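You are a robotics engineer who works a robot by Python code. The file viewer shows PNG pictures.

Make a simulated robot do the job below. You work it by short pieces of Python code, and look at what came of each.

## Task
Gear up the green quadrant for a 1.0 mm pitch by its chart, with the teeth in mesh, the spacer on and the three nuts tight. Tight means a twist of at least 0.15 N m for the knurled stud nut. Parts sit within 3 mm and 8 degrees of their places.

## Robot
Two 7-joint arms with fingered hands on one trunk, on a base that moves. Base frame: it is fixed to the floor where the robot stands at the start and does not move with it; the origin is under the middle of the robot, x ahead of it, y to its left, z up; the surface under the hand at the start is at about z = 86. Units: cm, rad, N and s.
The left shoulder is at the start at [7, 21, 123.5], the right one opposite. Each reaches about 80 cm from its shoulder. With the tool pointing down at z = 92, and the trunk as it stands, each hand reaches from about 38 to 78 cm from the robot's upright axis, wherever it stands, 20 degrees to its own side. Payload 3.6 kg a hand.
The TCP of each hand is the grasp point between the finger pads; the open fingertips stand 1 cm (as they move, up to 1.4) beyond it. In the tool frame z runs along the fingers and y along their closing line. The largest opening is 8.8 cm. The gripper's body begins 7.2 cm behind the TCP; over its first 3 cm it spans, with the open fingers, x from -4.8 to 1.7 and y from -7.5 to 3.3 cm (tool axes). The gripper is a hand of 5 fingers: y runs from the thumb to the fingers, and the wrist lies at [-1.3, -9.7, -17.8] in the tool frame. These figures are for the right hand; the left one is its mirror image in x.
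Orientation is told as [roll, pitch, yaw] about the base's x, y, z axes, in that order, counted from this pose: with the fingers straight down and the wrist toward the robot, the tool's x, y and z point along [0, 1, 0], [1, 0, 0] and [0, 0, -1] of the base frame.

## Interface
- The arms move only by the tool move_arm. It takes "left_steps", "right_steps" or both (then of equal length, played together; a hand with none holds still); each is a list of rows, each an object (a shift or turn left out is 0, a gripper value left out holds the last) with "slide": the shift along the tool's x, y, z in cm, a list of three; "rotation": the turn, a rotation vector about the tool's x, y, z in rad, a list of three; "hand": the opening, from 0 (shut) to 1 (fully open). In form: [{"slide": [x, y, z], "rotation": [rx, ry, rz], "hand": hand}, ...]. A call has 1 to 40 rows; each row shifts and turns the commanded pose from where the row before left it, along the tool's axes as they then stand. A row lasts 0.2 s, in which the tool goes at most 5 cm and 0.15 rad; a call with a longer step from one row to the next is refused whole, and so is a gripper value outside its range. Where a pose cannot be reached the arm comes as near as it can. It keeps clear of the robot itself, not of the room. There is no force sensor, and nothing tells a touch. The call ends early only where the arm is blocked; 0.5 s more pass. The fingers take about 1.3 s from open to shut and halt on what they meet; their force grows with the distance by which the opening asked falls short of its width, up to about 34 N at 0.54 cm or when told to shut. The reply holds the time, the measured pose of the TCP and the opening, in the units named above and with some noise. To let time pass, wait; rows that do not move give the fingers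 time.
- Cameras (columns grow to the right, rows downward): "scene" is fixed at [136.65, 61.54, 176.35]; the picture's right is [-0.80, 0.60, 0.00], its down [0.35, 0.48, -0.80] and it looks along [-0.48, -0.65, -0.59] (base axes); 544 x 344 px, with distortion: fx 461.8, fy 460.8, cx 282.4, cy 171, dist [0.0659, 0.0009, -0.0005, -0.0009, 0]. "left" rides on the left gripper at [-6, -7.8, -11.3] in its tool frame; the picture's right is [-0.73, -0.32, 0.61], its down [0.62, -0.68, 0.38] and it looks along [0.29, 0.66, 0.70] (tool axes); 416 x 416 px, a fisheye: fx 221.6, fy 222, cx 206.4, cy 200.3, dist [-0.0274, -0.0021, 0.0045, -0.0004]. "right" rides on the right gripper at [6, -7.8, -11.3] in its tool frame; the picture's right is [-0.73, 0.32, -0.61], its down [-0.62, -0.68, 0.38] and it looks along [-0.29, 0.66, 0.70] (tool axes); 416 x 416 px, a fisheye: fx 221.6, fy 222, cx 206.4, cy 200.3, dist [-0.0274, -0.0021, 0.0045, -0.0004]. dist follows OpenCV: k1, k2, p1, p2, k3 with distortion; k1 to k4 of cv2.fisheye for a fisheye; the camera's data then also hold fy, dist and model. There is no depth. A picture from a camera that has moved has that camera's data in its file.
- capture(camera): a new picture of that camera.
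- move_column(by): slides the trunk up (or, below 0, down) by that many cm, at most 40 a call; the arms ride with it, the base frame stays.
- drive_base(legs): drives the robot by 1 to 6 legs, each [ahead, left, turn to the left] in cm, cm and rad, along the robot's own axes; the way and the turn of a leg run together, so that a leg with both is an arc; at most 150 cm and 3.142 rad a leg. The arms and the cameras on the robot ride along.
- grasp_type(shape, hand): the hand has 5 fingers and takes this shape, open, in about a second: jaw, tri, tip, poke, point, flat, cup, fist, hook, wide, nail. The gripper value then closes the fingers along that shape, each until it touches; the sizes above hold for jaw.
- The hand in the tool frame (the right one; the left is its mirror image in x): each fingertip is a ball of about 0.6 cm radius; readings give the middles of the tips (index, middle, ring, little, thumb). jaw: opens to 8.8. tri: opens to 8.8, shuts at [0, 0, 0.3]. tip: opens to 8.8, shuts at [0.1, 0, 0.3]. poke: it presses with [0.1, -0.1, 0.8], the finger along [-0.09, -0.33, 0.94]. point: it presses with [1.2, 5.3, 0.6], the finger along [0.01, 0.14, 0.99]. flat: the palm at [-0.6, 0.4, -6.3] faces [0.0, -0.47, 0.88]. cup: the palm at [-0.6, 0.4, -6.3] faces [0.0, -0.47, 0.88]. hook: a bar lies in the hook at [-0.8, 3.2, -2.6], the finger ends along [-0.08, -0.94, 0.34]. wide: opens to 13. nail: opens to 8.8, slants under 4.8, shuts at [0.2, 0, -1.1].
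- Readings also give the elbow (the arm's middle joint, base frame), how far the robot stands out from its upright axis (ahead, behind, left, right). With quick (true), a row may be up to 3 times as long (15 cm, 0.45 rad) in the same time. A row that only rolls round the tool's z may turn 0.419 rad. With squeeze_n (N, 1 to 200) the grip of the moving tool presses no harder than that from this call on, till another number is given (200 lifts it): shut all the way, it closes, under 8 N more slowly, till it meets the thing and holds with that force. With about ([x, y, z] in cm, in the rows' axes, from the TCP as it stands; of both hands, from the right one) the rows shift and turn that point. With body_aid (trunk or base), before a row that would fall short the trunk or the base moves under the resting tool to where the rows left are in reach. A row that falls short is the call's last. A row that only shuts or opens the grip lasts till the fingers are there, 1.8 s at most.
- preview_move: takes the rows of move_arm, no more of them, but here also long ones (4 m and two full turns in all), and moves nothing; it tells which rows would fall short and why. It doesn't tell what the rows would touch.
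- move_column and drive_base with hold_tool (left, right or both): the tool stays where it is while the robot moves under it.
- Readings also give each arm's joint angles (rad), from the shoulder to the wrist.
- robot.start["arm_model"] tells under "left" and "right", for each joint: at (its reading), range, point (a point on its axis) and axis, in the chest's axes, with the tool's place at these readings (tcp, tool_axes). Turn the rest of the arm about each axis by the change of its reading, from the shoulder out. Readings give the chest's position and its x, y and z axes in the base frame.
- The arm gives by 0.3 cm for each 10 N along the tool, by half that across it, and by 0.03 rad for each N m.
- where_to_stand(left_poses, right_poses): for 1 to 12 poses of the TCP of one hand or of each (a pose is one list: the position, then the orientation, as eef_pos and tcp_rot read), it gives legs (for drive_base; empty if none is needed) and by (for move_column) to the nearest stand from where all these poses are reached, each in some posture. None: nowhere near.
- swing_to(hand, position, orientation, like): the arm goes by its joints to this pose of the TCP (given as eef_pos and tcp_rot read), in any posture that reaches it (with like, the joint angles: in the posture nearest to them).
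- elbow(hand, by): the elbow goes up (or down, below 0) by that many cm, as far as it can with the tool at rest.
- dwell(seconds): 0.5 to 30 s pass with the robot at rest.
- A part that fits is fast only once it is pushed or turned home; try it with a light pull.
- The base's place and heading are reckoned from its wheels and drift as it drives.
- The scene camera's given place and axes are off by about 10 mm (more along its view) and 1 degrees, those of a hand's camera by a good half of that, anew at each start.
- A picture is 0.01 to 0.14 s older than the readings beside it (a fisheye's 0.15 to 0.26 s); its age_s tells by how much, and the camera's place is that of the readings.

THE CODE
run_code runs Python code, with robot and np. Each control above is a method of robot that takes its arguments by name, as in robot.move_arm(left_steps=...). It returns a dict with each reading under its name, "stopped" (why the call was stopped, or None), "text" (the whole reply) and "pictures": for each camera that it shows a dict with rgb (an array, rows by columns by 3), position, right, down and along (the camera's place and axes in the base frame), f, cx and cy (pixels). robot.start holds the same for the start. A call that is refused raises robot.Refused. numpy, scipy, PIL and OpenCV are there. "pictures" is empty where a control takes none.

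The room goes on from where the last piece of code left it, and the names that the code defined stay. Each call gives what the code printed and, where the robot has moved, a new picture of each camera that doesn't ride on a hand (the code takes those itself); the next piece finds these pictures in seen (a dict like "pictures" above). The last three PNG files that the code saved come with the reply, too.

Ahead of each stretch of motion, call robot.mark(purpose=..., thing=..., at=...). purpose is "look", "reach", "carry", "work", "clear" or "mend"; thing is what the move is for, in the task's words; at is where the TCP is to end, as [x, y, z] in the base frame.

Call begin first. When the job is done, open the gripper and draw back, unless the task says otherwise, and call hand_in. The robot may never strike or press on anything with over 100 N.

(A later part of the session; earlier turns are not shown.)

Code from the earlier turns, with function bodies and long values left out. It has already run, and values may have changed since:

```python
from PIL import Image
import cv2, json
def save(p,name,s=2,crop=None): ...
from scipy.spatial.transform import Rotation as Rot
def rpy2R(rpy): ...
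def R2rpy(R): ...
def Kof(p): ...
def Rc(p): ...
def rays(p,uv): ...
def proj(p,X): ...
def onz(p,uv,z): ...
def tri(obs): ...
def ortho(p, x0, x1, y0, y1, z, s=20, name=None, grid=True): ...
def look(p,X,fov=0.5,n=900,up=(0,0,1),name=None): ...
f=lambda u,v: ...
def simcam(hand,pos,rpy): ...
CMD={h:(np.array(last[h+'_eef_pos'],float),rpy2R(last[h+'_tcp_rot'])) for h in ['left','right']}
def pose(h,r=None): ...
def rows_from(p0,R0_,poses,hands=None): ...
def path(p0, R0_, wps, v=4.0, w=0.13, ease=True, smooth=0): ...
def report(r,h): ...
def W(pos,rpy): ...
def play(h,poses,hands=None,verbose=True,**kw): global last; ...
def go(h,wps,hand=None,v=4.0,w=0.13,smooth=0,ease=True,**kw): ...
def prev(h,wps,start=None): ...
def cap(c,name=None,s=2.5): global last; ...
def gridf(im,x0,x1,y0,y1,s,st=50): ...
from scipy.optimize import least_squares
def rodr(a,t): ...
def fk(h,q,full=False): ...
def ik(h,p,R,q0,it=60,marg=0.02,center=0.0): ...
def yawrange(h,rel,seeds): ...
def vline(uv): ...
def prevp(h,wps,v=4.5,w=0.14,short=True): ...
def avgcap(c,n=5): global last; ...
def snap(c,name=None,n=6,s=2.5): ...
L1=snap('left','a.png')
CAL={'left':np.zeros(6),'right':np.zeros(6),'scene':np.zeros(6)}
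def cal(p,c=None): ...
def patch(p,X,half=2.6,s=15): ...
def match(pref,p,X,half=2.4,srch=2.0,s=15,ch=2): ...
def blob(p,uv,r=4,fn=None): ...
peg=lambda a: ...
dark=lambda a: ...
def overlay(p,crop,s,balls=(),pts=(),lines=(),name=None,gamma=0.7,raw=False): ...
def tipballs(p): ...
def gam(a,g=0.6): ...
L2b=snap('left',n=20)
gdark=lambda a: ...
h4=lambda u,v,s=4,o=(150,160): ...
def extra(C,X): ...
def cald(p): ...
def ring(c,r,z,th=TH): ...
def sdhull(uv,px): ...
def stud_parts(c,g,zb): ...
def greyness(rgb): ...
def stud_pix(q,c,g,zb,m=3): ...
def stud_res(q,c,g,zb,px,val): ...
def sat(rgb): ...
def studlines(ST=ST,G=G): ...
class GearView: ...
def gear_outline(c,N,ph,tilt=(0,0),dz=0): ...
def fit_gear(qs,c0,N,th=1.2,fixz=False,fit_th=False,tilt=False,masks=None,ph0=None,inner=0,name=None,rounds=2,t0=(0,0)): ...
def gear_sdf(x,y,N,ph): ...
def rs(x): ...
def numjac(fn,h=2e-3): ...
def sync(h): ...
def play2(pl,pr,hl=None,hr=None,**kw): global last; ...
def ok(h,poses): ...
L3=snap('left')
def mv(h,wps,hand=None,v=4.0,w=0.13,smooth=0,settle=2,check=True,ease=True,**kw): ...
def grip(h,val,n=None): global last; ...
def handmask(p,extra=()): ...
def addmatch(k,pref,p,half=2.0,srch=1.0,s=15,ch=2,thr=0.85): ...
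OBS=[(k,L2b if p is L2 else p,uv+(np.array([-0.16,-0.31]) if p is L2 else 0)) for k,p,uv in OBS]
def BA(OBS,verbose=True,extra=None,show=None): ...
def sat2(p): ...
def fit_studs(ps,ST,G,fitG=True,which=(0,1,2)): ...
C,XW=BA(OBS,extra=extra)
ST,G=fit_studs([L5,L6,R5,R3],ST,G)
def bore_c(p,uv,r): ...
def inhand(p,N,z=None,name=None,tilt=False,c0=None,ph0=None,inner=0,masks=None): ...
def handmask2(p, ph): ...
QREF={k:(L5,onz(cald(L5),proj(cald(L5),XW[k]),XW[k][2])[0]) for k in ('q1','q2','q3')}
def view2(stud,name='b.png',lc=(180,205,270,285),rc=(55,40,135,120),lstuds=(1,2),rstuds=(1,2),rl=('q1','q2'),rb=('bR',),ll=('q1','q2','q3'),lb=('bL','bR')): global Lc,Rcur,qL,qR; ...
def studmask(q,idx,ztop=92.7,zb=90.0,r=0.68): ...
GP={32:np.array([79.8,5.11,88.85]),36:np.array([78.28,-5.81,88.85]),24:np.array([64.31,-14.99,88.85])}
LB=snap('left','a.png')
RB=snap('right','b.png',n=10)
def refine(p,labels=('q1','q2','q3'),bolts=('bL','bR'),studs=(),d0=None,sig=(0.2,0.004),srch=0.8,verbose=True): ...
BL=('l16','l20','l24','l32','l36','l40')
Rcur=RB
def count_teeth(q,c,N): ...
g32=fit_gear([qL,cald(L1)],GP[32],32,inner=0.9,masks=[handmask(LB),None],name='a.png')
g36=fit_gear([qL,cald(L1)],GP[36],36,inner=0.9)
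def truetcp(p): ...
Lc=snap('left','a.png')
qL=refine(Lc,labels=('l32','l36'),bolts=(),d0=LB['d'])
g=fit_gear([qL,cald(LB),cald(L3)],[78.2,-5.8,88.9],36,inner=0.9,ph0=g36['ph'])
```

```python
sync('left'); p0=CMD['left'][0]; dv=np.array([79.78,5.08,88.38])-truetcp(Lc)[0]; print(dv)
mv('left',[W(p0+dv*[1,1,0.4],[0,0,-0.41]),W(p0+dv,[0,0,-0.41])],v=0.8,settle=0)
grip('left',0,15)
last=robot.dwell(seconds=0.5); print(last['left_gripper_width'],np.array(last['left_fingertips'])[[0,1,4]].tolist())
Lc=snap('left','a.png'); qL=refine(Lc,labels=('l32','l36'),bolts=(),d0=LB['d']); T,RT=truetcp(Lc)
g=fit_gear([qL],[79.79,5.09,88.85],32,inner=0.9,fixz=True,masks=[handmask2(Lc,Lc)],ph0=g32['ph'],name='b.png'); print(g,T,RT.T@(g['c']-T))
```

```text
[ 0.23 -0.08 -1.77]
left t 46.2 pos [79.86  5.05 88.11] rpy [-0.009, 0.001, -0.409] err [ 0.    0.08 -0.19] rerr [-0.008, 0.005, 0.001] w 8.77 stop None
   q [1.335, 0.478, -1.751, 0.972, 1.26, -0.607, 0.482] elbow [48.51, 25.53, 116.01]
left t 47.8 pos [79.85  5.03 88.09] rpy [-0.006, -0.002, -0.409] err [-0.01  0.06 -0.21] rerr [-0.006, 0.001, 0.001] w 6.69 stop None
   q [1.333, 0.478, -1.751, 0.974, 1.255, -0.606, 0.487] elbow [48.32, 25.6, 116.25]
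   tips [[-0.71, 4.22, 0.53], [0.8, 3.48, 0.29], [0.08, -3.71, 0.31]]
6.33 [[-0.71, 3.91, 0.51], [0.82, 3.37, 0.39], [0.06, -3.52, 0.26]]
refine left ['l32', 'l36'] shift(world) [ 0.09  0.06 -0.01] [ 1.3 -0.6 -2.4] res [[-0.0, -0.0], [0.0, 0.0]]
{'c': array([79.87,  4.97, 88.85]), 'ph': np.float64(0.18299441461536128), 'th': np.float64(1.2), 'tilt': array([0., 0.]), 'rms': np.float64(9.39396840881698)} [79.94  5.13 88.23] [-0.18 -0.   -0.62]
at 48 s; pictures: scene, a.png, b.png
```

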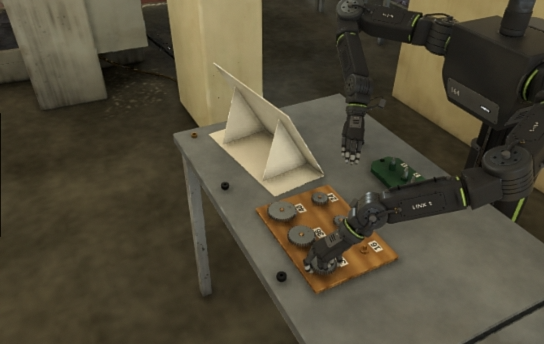

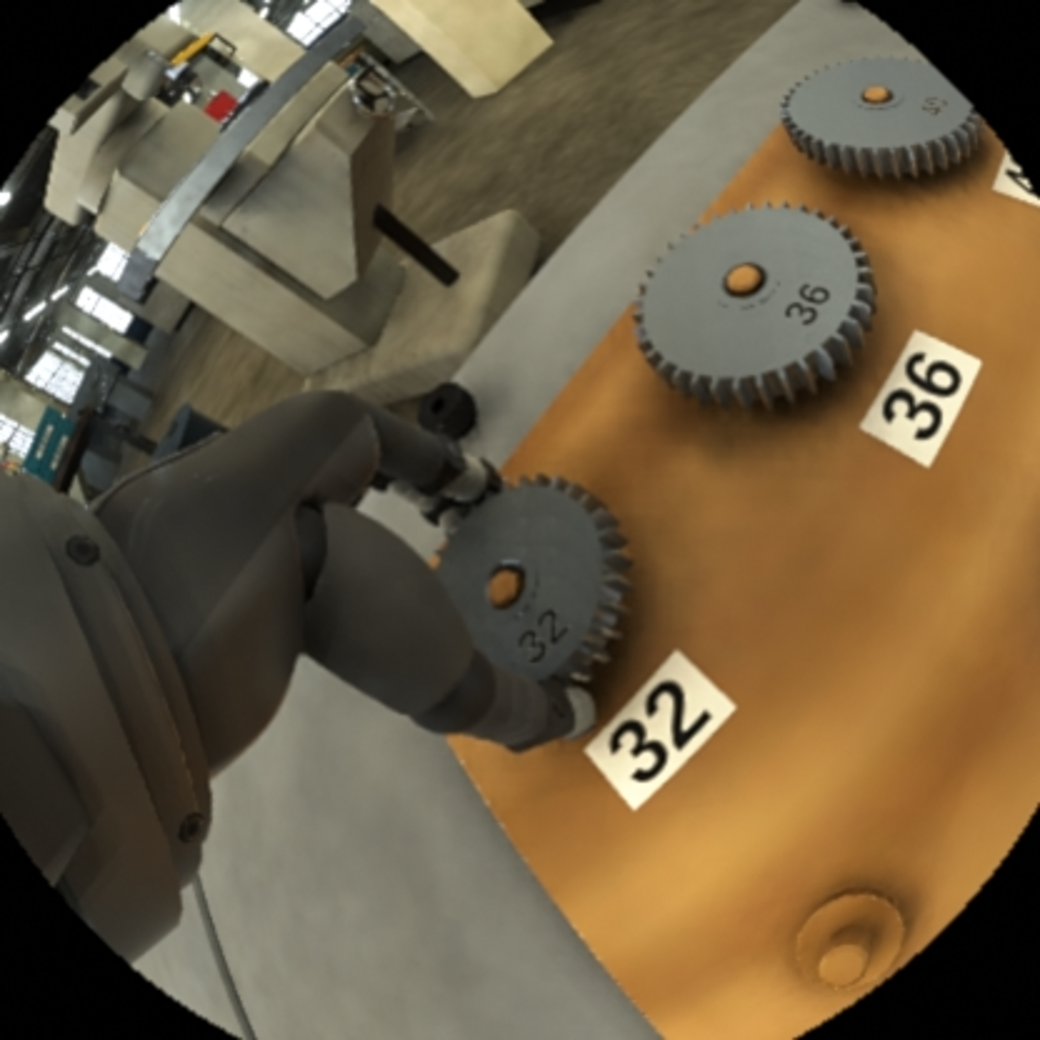

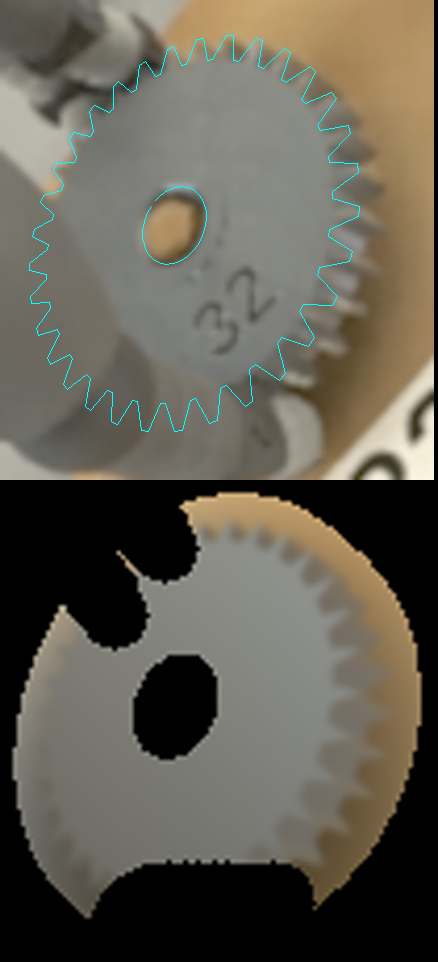

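```python
robot.mark(purpose='carry',thing='gear 32 (B) to stud 2',at=[36.44,-7.59,89.5])
def tips(h): print('   w',last[h+'_gripper_width'],'tips',np.array(last[h+'_fingertips'])[[0,1,4]].tolist())
p0,Rk=CMD['left']
mv('left',[(p0+[0,0,0.6],Rk)],v=0.4,settle=2); tips('left')
Lc=snap('left','a.png'); qL=refine(Lc,labels=('l32','l36'),bolts=(),d0=LB['d']); T,RT=truetcp(Lc)
g=fit_gear([qL],T+RT@[-0.1,0,-0.62],32,inner=0.9,fixz=True,tilt=True,masks=[handmask2(Lc,Lc)],ph0=g['ph'],name='b.png'); print(g,T,RT.T@(g['c']-T))
```

```text
left t 49.5 pos [79.97  5.12 88.4 ] rpy [-0.009, 0.003, -0.409] err [ 0.11  0.15 -0.5 ] rerr [-0.007, 0.006, 0.001] w 6.31 stop None
   q [1.337, 0.478, -1.747, 0.972, 1.262, -0.614, 0.478] elbow [48.49, 25.43, 116.35]
   w 6.31 tips [[-0.71, 3.91, 0.51], [0.88, 3.29, 0.43], [0.02, -3.56, 0.28]]
refine left ['l32', 'l36'] shift(world) [-0.03  0.07 -0.1 ] [ 0.7  0.3 -0.4] res [[-0.0, -0.0], [0.0, 0.0]]
{'c': array([79.92,  5.05, 88.92]), 'ph': np.float64(0.16530252442458476), 'th': np.float64(1.2), 'tilt': array([-0.  ,  0.03]), 'rms': np.float64(9.186384707227235)} [79.94  5.19 88.3 ] [-0.14  0.03 -0.62]
at 50 s; pictures: scene, a.png, b.png
```

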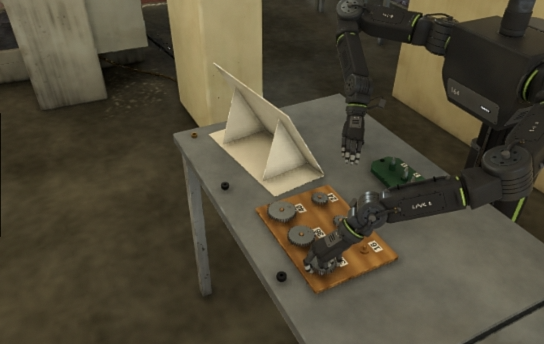

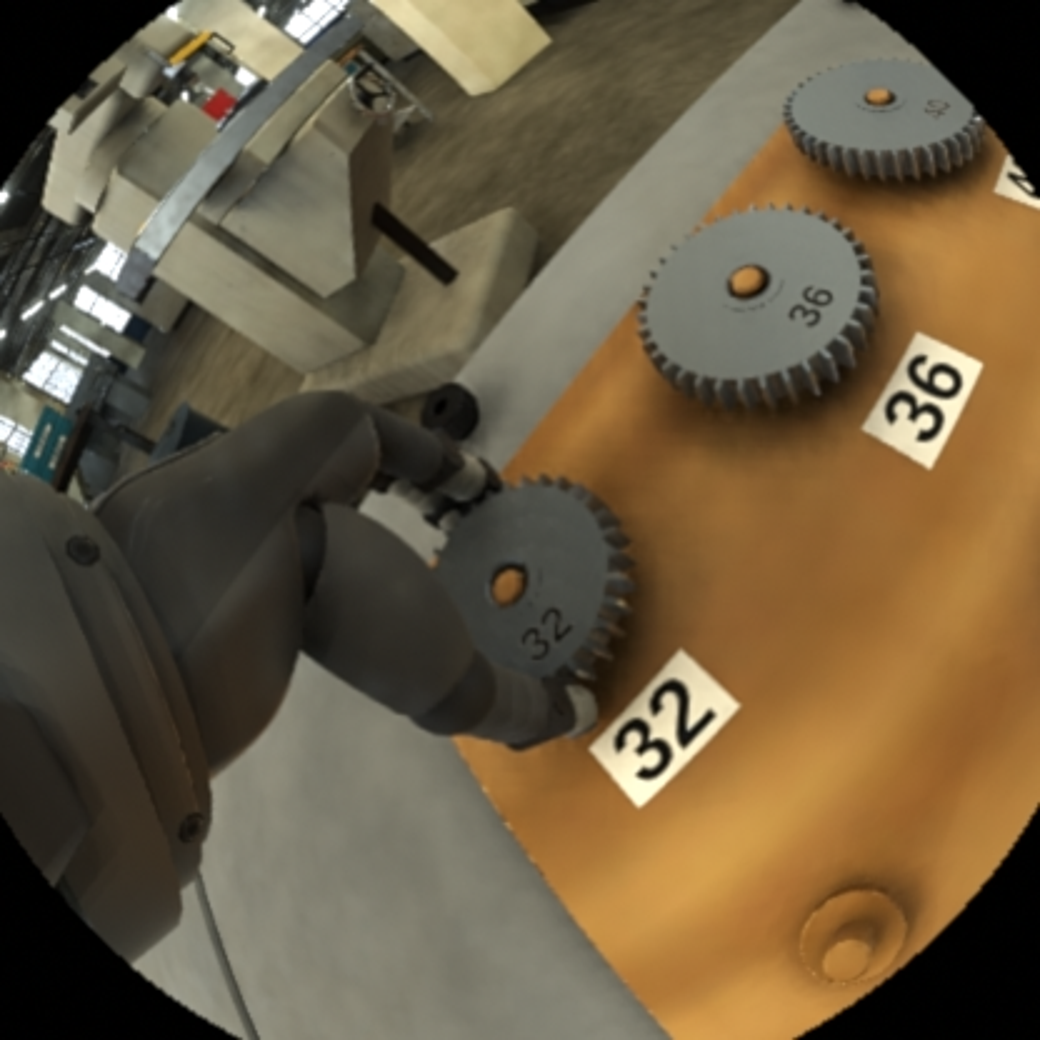

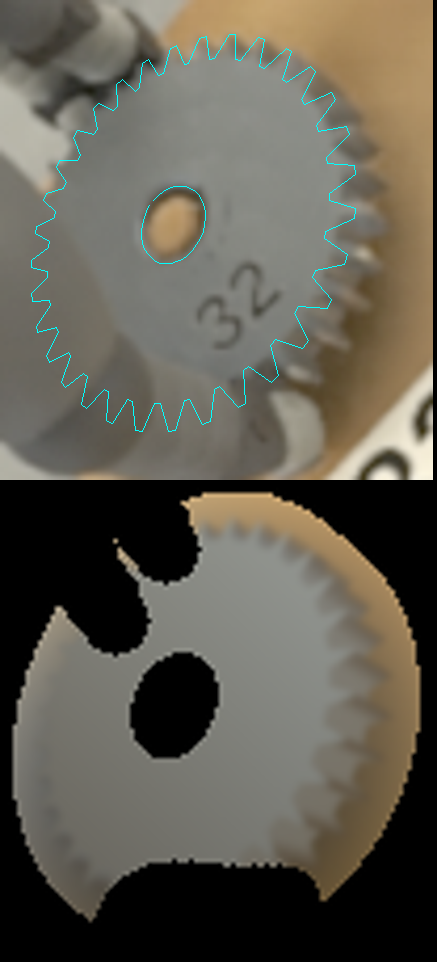

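```python
p0,Rk=CMD['left']
mv('left',[(p0+[0,0,2.0],Rk)],v=0.6,settle=2); tips('left')
Lc=snap('left','a.png'); qL=refine(Lc,labels=('l32','l36'),bolts=(),d0=LB['d']); T,RT=truetcp(Lc)
g=fit_gear([qL],T+RT@[-0.1,0,-0.62],32,fixz=True,tilt=True,masks=[handmask2(Lc,Lc)],ph0=g['ph'],name='b.png'); print(g,T,RT.T@(g['c']-T))
```

```text
left t 51.0 pos [80.02  5.11 90.69] rpy [-0.009, 0.001, -0.409] err [ 0.16  0.14 -0.21] rerr [-0.008, 0.005, 0.001] w 6.05 stop None
   q [1.393, 0.506, -1.775, 1.031, 1.276, -0.641, 0.506] elbow [48.63, 26.26, 118.04]
   w 6.05 tips [[-0.63, 4.01, 0.47], [0.77, 3.22, 0.32], [-0.11, -3.43, 0.43]]
refine left ['l32', 'l36'] shift(world) [ 0.06  0.03 -0.31] [0.7 0.2 0. ] res [[0.0, -0.0], [-0.0, 0.0]]
{'c': array([80.2 ,  4.72, 91.  ]), 'ph': np.float64(0.014520903004269808), 'th': np.float64(1.2), 'tilt': array([ 0.21, -0.15]), 'rms': np.float64(8.925137285971415)} [80.07  5.15 90.38] [-0.35  0.29 -0.62]
at 51 s; pictures: scene, a.png, b.png
```

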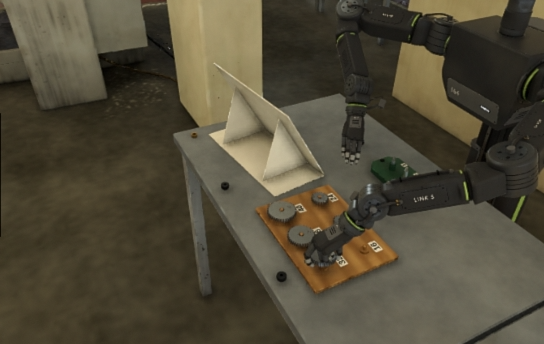

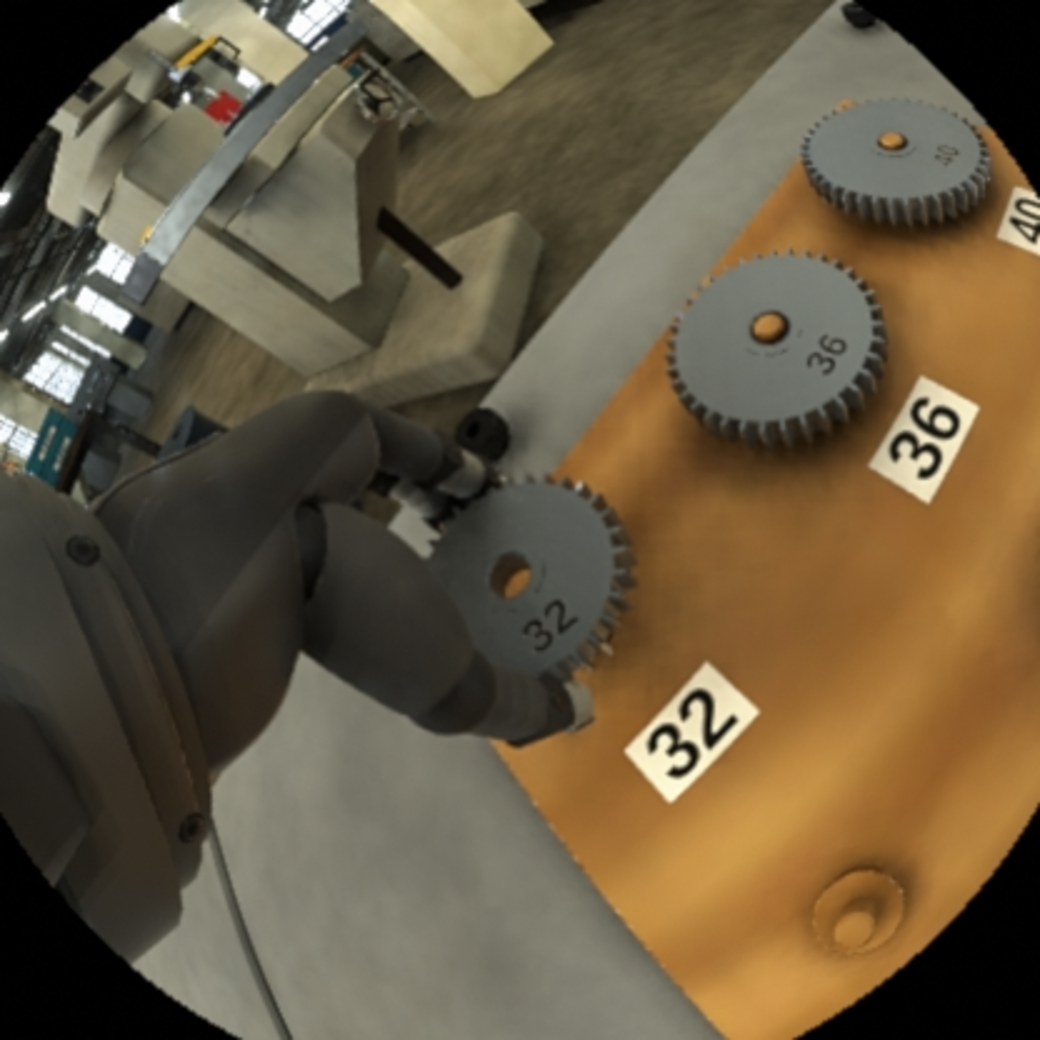

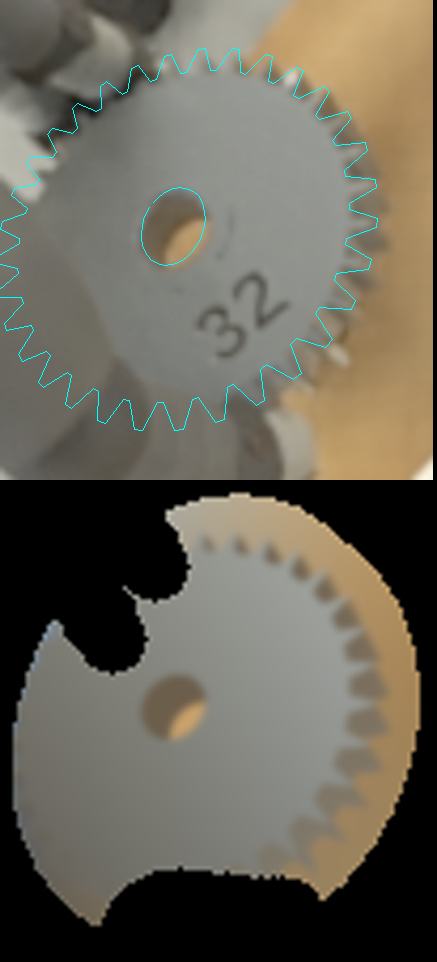

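```python
Rn=snap('right',n=12); qR=refine(Rn,labels=('q1','q2','l16','l20'),bolts=('bR',),studs=(),d0=Rcur['d']); Rcur=Rn
Lc=snap('left'); qL=refine(Lc,labels=('l32','l36'),bolts=(),d0=LB['d']); T,RT=truetcp(Lc)
g2=fit_gear([qL],g['c'],32,tilt=True,masks=[handmask2(Lc,Lc)],ph0=g['ph'],t0=g['tilt']); print(g2)
g2=fit_gear([qL,qR],g['c'],32,tilt=True,masks=[handmask2(Lc,Lc),handmask2(Rn,Lc)],ph0=g['ph'],t0=g['tilt'],name='b.png'); print(g2,RT.T@(g2['c']-T))
n=Rot.from_rotvec([*g2['tilt'],0]).apply([0,0,1]); print('bottom centre',g2['c']-1.2*n,'peg',XW['p32'])
Image.fromarray(gam(look(qR,T,0.3,n=800),0.55)).save('a.png')
print(onz(qL,[f(848,929),f(875,929),f(832,929)],89.05))
```

```text
refine right ['q1', 'q2', 'l20', 'bR'] shift(world) [-0.07 -0.02 -0.06] [ 1.3  2.2 -2.6] res [[0.1, -0.1], [0.0, 0.1], [-0.1, -0.0], [-0.2, 0.1]]
refine left ['l32', 'l36'] shift(world) [ 0.06  0.03 -0.31] [ 0.7  0.2 -0. ] res [[0.0, -0.0], [-0.0, 0.0]]
{'c': array([80.13,  4.72, 91.08]), 'ph': np.float64(0.016721546857199163), 'th': np.float64(1.2), 'tilt': array([ 0.21, -0.14]), 'rms': np.float64(9.21986943391401)}
{'c': array([80.11,  4.72, 91.11]), 'ph': np.float64(0.017849830751654076), 'th': np.float64(1.2), 'tilt': array([ 0.22, -0.14]), 'rms': np.float64(9.005848185634417)} [-0.39  0.21 -0.72]
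bottom centre [80.28  4.98 89.95] peg [79.8   5.11 89.05]
[[67.48  6.9  89.05]
 [66.93  6.54 89.05]
 [67.8   7.12 89.05]]
at 51 s; pictures: b.png, a.png
```

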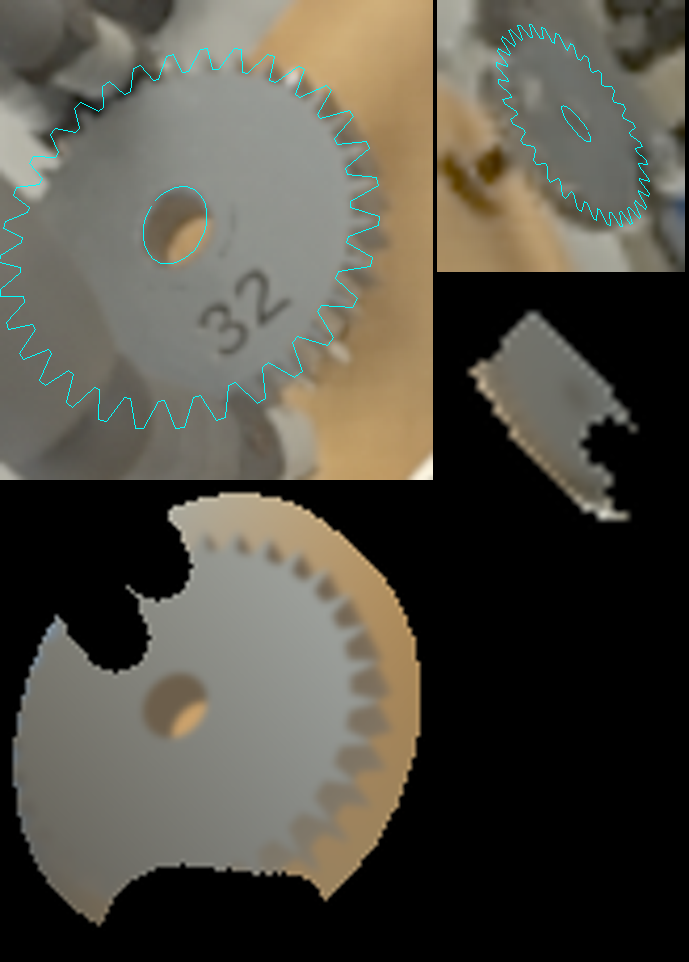

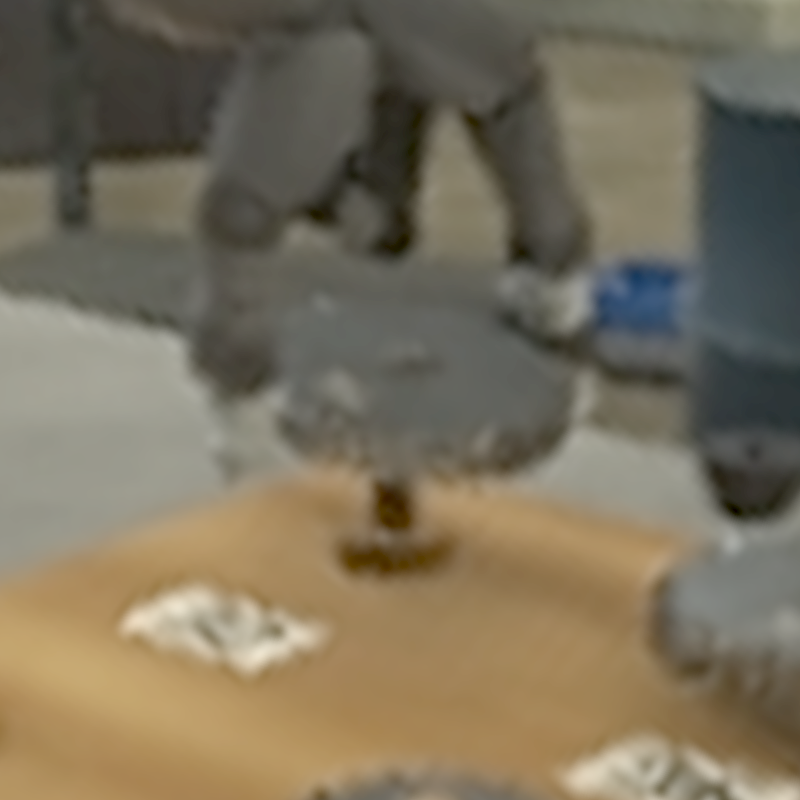

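```python
robot.mark(purpose='mend',thing='gear 32 (B), tipped in the grip',at=[79.75,5.15,88.5])
p0,Rk=CMD['left']
mv('left',[(p0+[-0.46,0.12,-0.5],Rk),(p0+[-0.44,0.14,-1.15],Rk)],v=0.4,settle=2); tips('left')
Lc=snap('left','a.png'); qL=refine(Lc,labels=('l32','l36'),bolts=(),d0=LB['d']); T,RT=truetcp(Lc)
g=fit_gear([qL],T+RT@[-0.39,0.21,-0.72],32,fixz=True,tilt=True,masks=[handmask2(Lc,Lc)],ph0=g2['ph'],t0=g2['tilt'],name='b.png'); print(g,T,RT.T@(g['c']-T))
n=Rot.from_rotvec([*g['tilt'],0]).apply([0,0,1]); print('bottom centre',g['c']-1.2*n,'peg',XW['p32'])
```

```text
left t 52.8 pos [79.68  5.05 89.46] rpy [-0.009, 0.001, -0.409] err [ 0.26 -0.06 -0.29] rerr [-0.008, 0.005, 0.001] w 6.05 stop None
   q [1.372, 0.504, -1.777, 1.031, 1.253, -0.623, 0.524] elbow [48.63, 26.33, 117.5]
   w 6.05 tips [[-0.63, 4.01, 0.47], [0.77, 3.22, 0.32], [-0.11, -3.43, 0.43]]
refine left ['l32', 'l36'] shift(world) [ 0.15  0.1  -0.12] [ 0.7 -0.6  1. ] res [[0.0, 0.0], [-0.0, 0.0]]
{'c': array([79.72,  4.82, 90.07]), 'ph': np.float64(0.015203221388252159), 'th': np.float64(1.2), 'tilt': array([ 0.16, -0.1 ]), 'rms': np.float64(8.215899914571125)} [79.84  5.17 89.34] [-0.37  0.04 -0.72]
bottom centre [79.85  5.02 88.89] peg [79.8   5.11 89.05]
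at 53 s; pictures: scene, a.png, b.png
```

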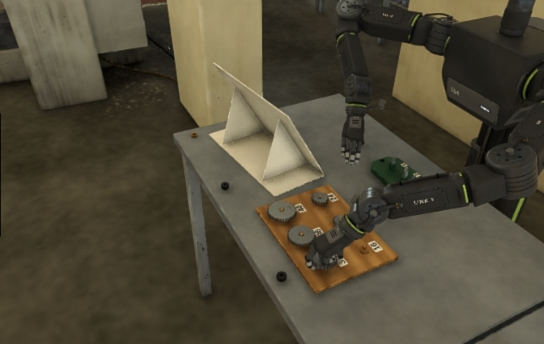

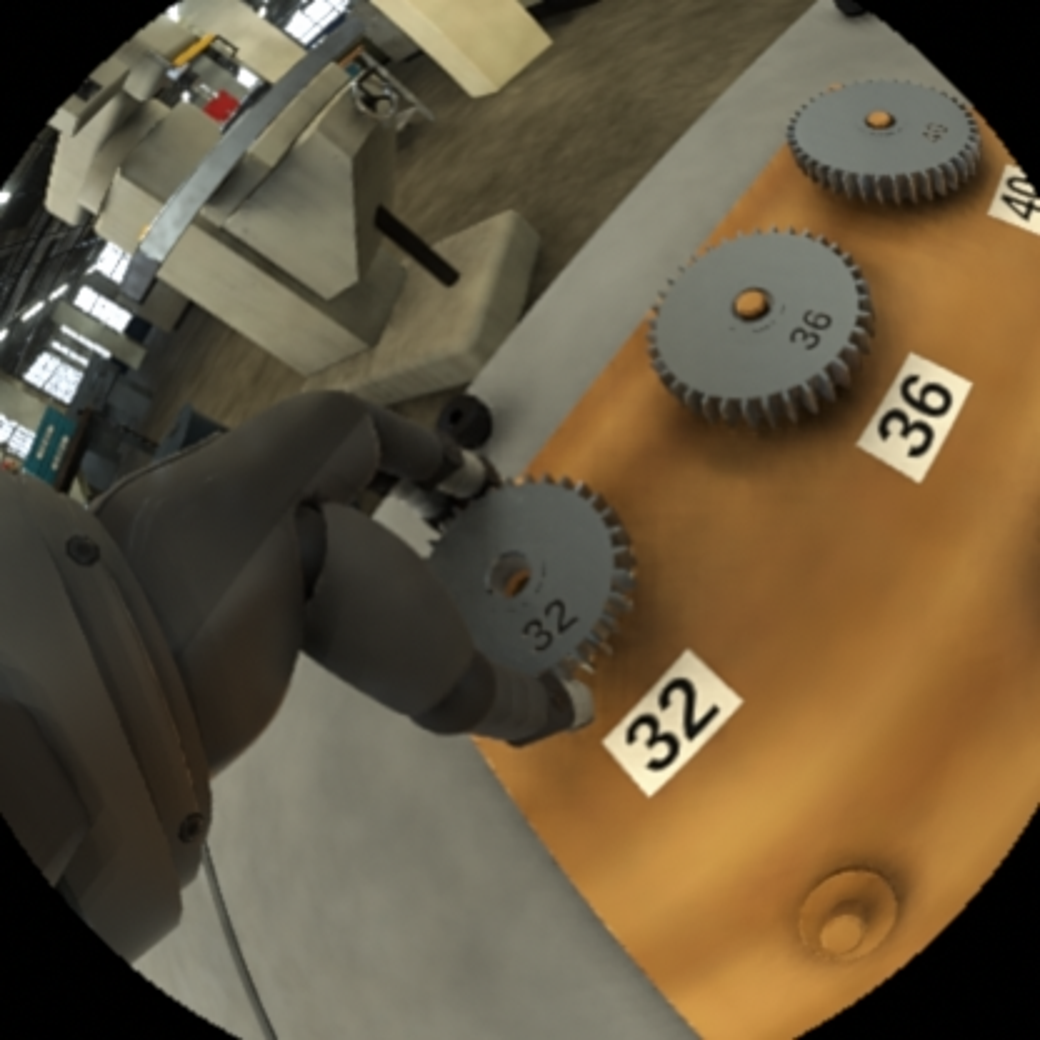

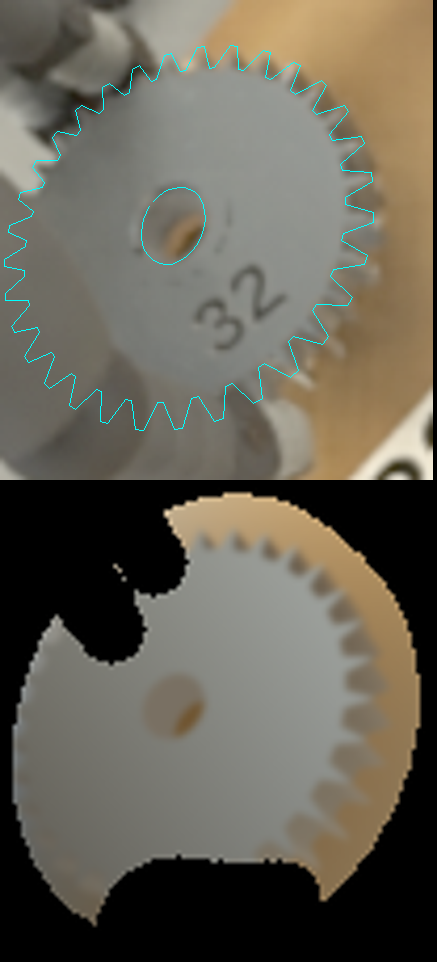

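```python
p0,Rk=CMD['left']
mv('left',[(p0+[0.0,0.06,-0.85],Rk)],v=0.3,settle=1); tips('left')
Lc=snap('left','a.png'); qL=refine(Lc,labels=('l32','l36'),bolts=(),d0=LB['d']); T,RT=truetcp(Lc)
g=fit_gear([qL],T+RT@[-0.3,0.1,-0.72],32,fixz=True,tilt=True,masks=[handmask2(Lc,Lc)],ph0=g['ph'],t0=g['tilt'],inner=0.8); print(g,T,RT.T@(g['c']-T))
```

```text
left t 54.1 pos [79.67  5.14 88.74] rpy [-0.009, 0.001, -0.409] err [ 0.25 -0.03 -0.16] rerr [-0.008, 0.005, 0.001] w 5.99 stop None
   q [1.354, 0.499, -1.775, 1.016, 1.248, -0.609, 0.52] elbow [48.47, 26.1, 117.07]
   w 5.99 tips [[-0.63, 4.01, 0.47], [0.8, 3.28, 0.28], [0.01, -3.36, 0.29]]
refine left ['l32', 'l36'] shift(world) [-0.01  0.11 -0.04] [0.8 0.1 0. ] res [[-0.0, 0.0], [0.0, 0.0]]
{'c': array([79.59,  4.9 , 89.42]), 'ph': np.float64(0.02654968466111751), 'th': np.float64(1.2), 'tilt': array([ 0.2, -0.1]), 'rms': np.float64(8.191721986947602)} [79.66  5.26 88.7 ] [-0.36  0.08 -0.72]
at 54 s; pictures: scene, a.png
```

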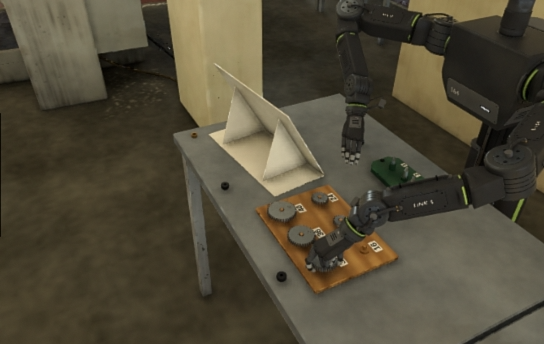

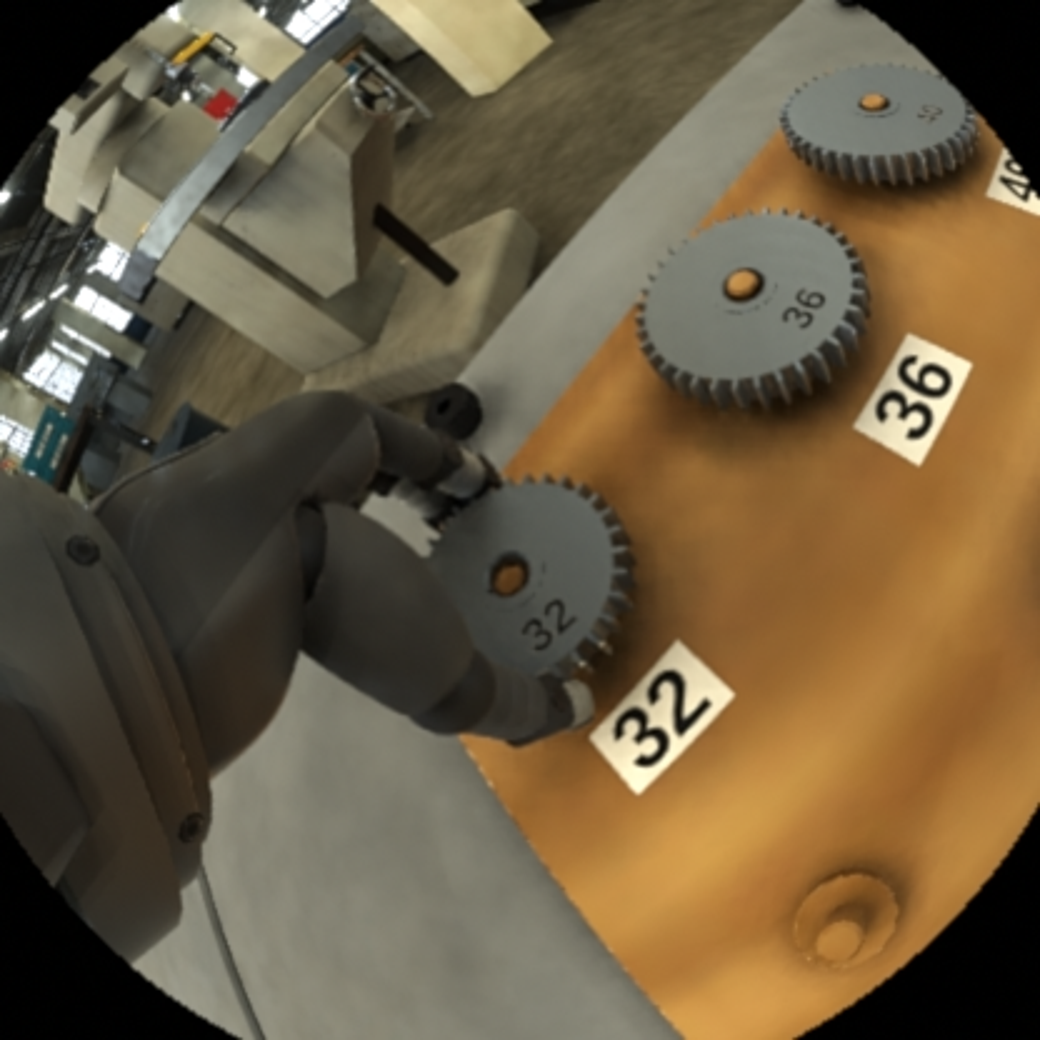

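```python
grip('left',0.92)
p0,Rk=CMD['left']
want=np.array([79.79,5.09,88.52])-rpy2R([0,0,-0.41])@[0.12,0,0]; dv=want-T; print(dv)
mv('left',[(p0+dv,Rot.from_rotvec([0.007,-0.004,0]).as_matrix()@Rk)],v=0.4,settle=2)
Lc=snap('left'); qL=refine(Lc,labels=('l32','l36'),bolts=(),d0=LB['d']); T,RT=truetcp(Lc)
g=fit_gear([qL],[79.79,5.09,88.85],32,fixz=True,tilt=True,masks=[handmask2(Lc,Lc)],inner=0.8); print(g,T,RT.T@(g['c']-T))
```

```text
left t 55.8 pos [79.7   5.15 88.61] rpy [-0.009, 0.001, -0.409] err [ 0.28 -0.02 -0.29] rerr [-0.008, 0.005, 0.001] w 7.89 stop None
   q [1.353, 0.496, -1.773, 1.009, 1.251, -0.607, 0.515] elbow [48.76, 26.37, 117.0]
   tips [[-0.72, 5.06, 0.18], [0.85, 4.67, 0.25], [-0.04, -4.65, 0.14]]
[ 0.09 -0.28 -0.18]
left t 56.7 pos [79.7   4.84 88.32] rpy [0.001, -0.001, -0.408] err [ 0.2  -0.05 -0.4 ] rerr [-0.006, 0.003, 0.002] w 7.87 stop None
   q [1.351, 0.485, -1.778, 1.005, 1.232, -0.609, 0.532] elbow [48.47, 25.78, 117.08]
refine left ['l32', 'l36'] shift(world) [ 0.05  0.19 -0.01] [ 1.6 -0.4 -1.1] res [[-0.0, -0.0], [0.0, 0.0]]
{'c': array([79.68,  5.15, 88.85]), 'ph': np.float64(0.15311801080428183), 'th': np.float64(1.2), 'tilt': array([-0.02,  0.04]), 'rms': np.float64(8.67744545281828)} [79.76  5.04 88.32] [ 0.07 -0.12 -0.53]
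at 57 s; pictures: scene
```

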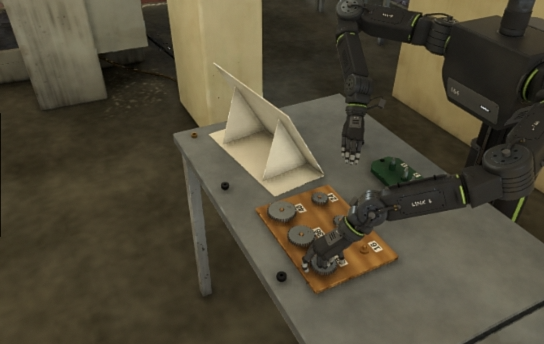

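```python
p0,Rk=CMD['left']
mv('left',[(p0+[-0.05,0,0.35],Rk)],v=0.4,settle=0)
grip('left',0,22)
last=robot.dwell(seconds=0.5); tips('left')
Lc=snap('left','a.png'); qL=refine(Lc,labels=('l32','l36'),bolts=(),d0=LB['d']); T,RT=truetcp(Lc)
g=fit_gear([qL],[79.79,5.09,88.85],32,fixz=True,tilt=True,masks=[handmask2(Lc,Lc)],inner=0.8); print(g,T,RT.T@(g['c']-T))
overlay(Lc,(150,165,270,315),6,tipballs(Lc),name='b.png');
```

```text
left t 57.5 pos [79.44  4.85 88.72] rpy [0.001, -0.001, -0.408] err [-0.01 -0.04 -0.35] rerr [-0.006, 0.003, 0.002] w 7.87 stop None
   q [1.36, 0.494, -1.778, 1.026, 1.223, -0.618, 0.546] elbow [48.64, 26.22, 117.21]
left t 59.3 pos [79.44  4.83 88.73] rpy [0.001, -0.001, -0.408] err [-0.01 -0.06 -0.34] rerr [-0.006, 0.003, 0.002] w 5.35 stop None
   q [1.36, 0.494, -1.777, 1.026, 1.223, -0.618, 0.545] elbow [48.64, 26.22, 117.21]
   tips [[-0.94, 3.45, 0.37], [0.83, 3.95, 0.3], [-0.02, -3.4, 0.34]]
   w 5.39 tips [[-0.94, 3.45, 0.37], [0.83, 3.95, 0.3], [-0.02, -3.4, 0.34]]
refine left ['l32', 'l36'] shift(world) [-0.05  0.19 -0.14] [1.1 0.4 0.3] res [[0.0, 0.0], [-0.0, 0.0]]
{'c': array([79.77,  5.19, 88.85]), 'ph': np.float64(0.16704499742216766), 'th': np.float64(1.2), 'tilt': array([0.04, 0.02]), 'rms': np.float64(8.87594784862059)} [79.38  5.04 88.59] [ 0.29  0.3  -0.26]
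at 60 s; pictures: scene, a.png, b.png
```

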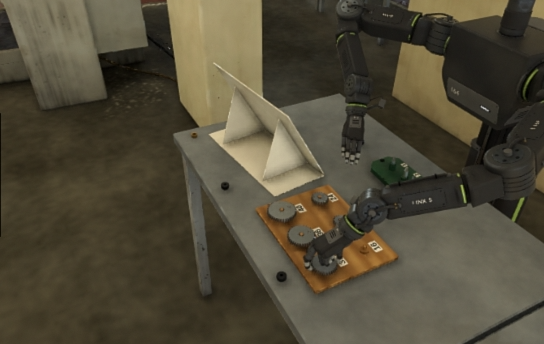

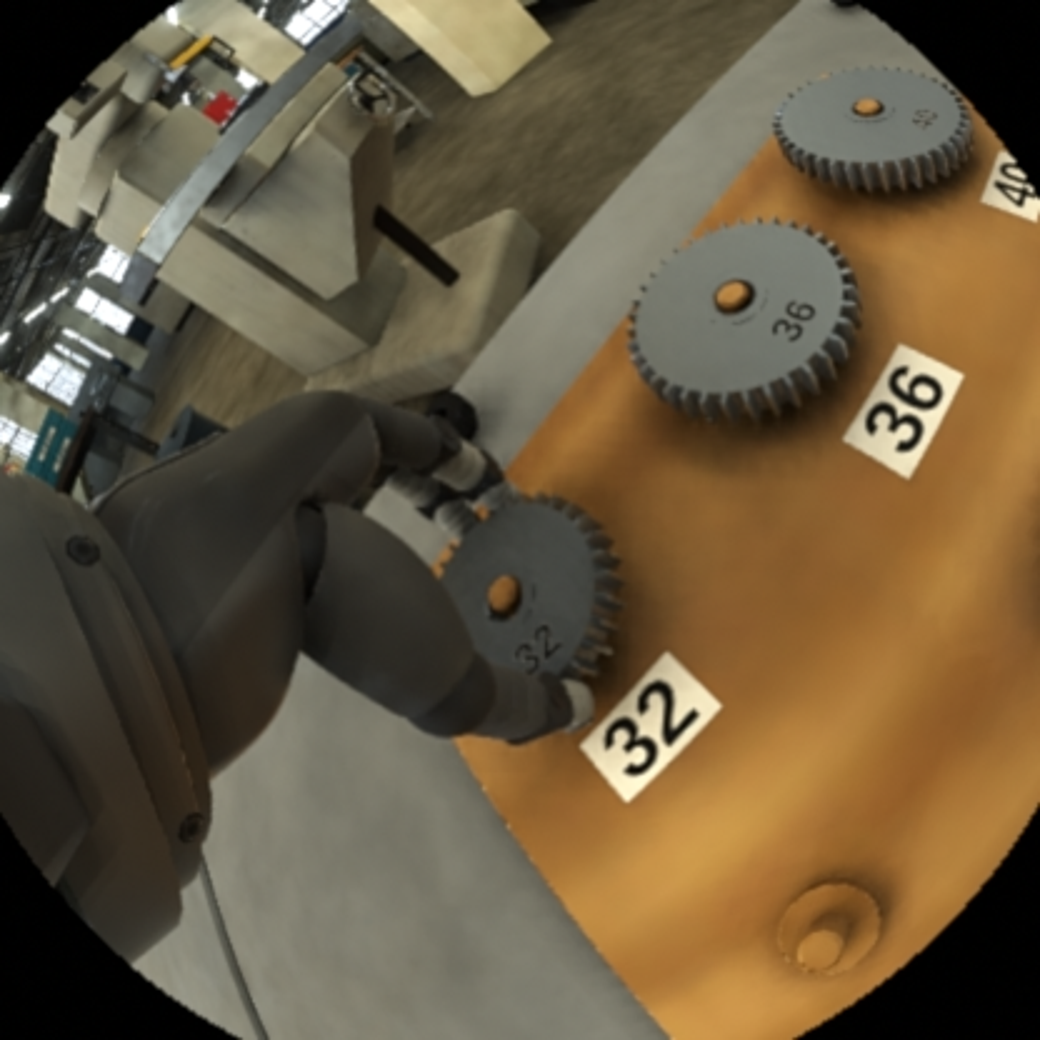

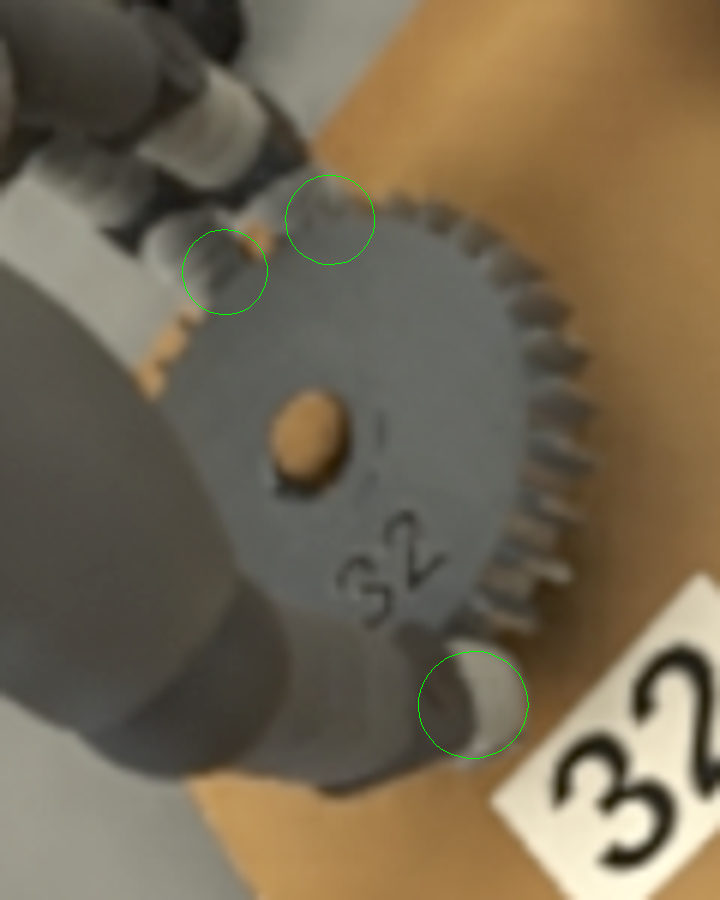

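```python
robot.mark(purpose='carry',thing='gear 32 (B) to stud 2',at=[36.44,-7.59,89.7])
p0,Rk=CMD['left']
mv('left',[(p0+[0,0,2.3],Rk)],v=0.6,settle=3); tips('left')
Lc=snap('left','a.png'); qL=refine(Lc,labels=('l32','l36'),bolts=(),d0=LB['d']); T,RT=truetcp(Lc)
g=fit_gear([qL],T+RT@[0.2,0.2,-0.26],32,tilt=True,masks=[handmask2(Lc,Lc)],name='b.png'); print(g,T,RT.T@(g['c']-T))
```

```text
left t 61.5 pos [79.68  4.76 90.99] rpy [0.001, 0.001, -0.408] err [ 0.23 -0.13 -0.38] rerr [-0.006, 0.005, 0.002] w 5.31 stop None
   q [1.395, 0.515, -1.761, 1.068, 1.229, -0.661, 0.546] elbow [48.79, 26.49, 118.12]
   w 5.31 tips [[-0.72, 3.46, 0.37], [0.78, 3.7, 0.32], [-0.09, -3.43, 0.32]]
refine left ['l32', 'l36'] shift(world) [ 0.04  0.19 -0.06] [ 1.3 -0.2  0.2] res [[-0.0, -0.0], [-0.0, 0.0]]
{'c': array([80.03,  5.33, 90.87]), 'ph': np.float64(0.18864364097334532), 'th': np.float64(1.2), 'tilt': array([0.  , 0.02]), 'rms': np.float64(9.120530594188917)} [79.73  4.97 90.94] [0.45 0.14 0.07]
at 62 s; pictures: scene, a.png, b.png
```

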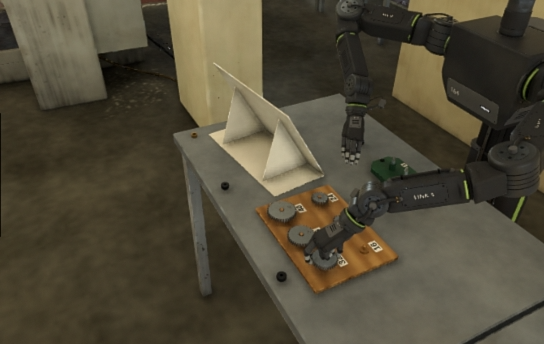

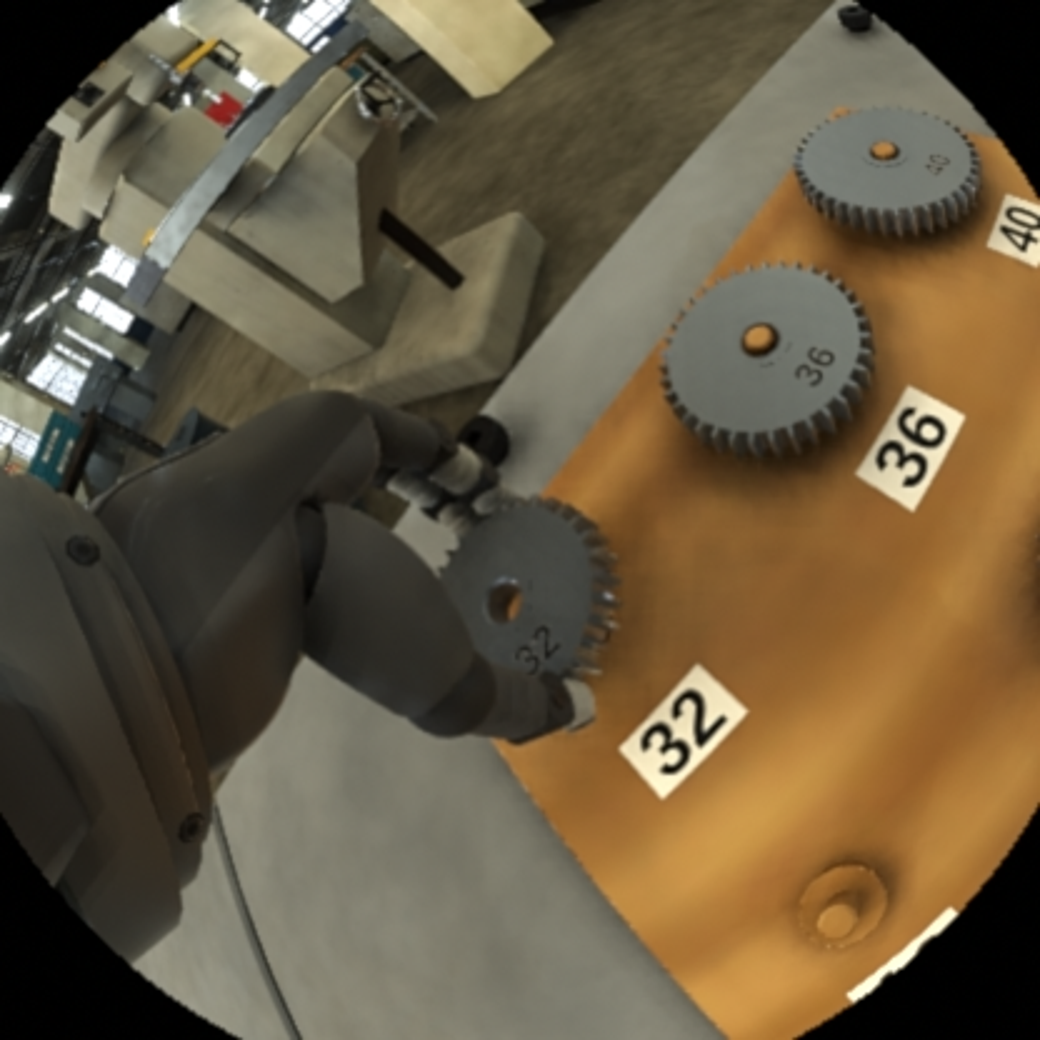

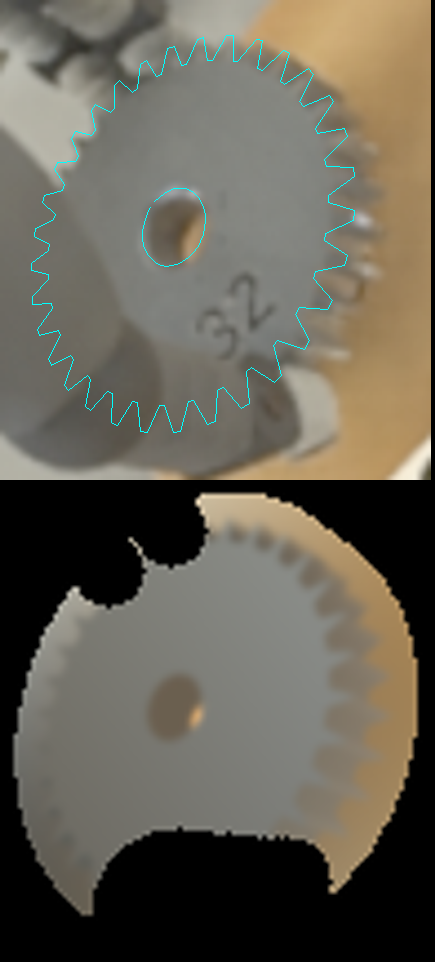

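```python
LB1=Lc
sync('left'); p0,Rk=CMD['left']
mv('left',[W([78.5,4.7,92.3],[0,0,-0.41]),W([66,3,92.3],[0,0,-0.47]),W([49,-4,92.3],[0,0,-0.57])],v=3,smooth=0.8); tips('left')
Lc=snap('left','a.png'); Rn=snap('right',n=10)
qR=refine(Rn,labels=('q1','q2'),bolts=('bR',),studs=(2,),d0=Rcur['d']); Rcur=Rn
for p in (LB1,Lc): print(bore_c(p,f(505,601),10))
Image.fromarray(gam(look(qR,Lc['tcp'],0.6,n=900),0.55)).save('b.png')
```

```text
left t 64.4 pos [49.16 -4.01 92.25] rpy [0.001, 0.002, -0.569] err [ 0.16 -0.01 -0.05] rerr [0.002, 0.001, 0.001] w 5.34 stop None
   q [1.332, 0.641, -1.826, 2.264, 0.511, -1.271, 1.454] elbow [46.97, 30.47, 116.53]
   w 5.34 tips [[-0.72, 3.46, 0.37], [0.74, 3.66, 0.41], [-0.09, -3.43, 0.32]]
refine right ['q1', 'q2', 'bR'] shift(world) [-0.17  0.01  0.1 ] [-2.9 -2.4 -2.3] res [[0.0, -0.0], [0.0, 0.1], [-0.3, 0.0]]
[200.7  240.98]
[199.57 239.11]
at 64 s; pictures: scene, a.png, b.png
```

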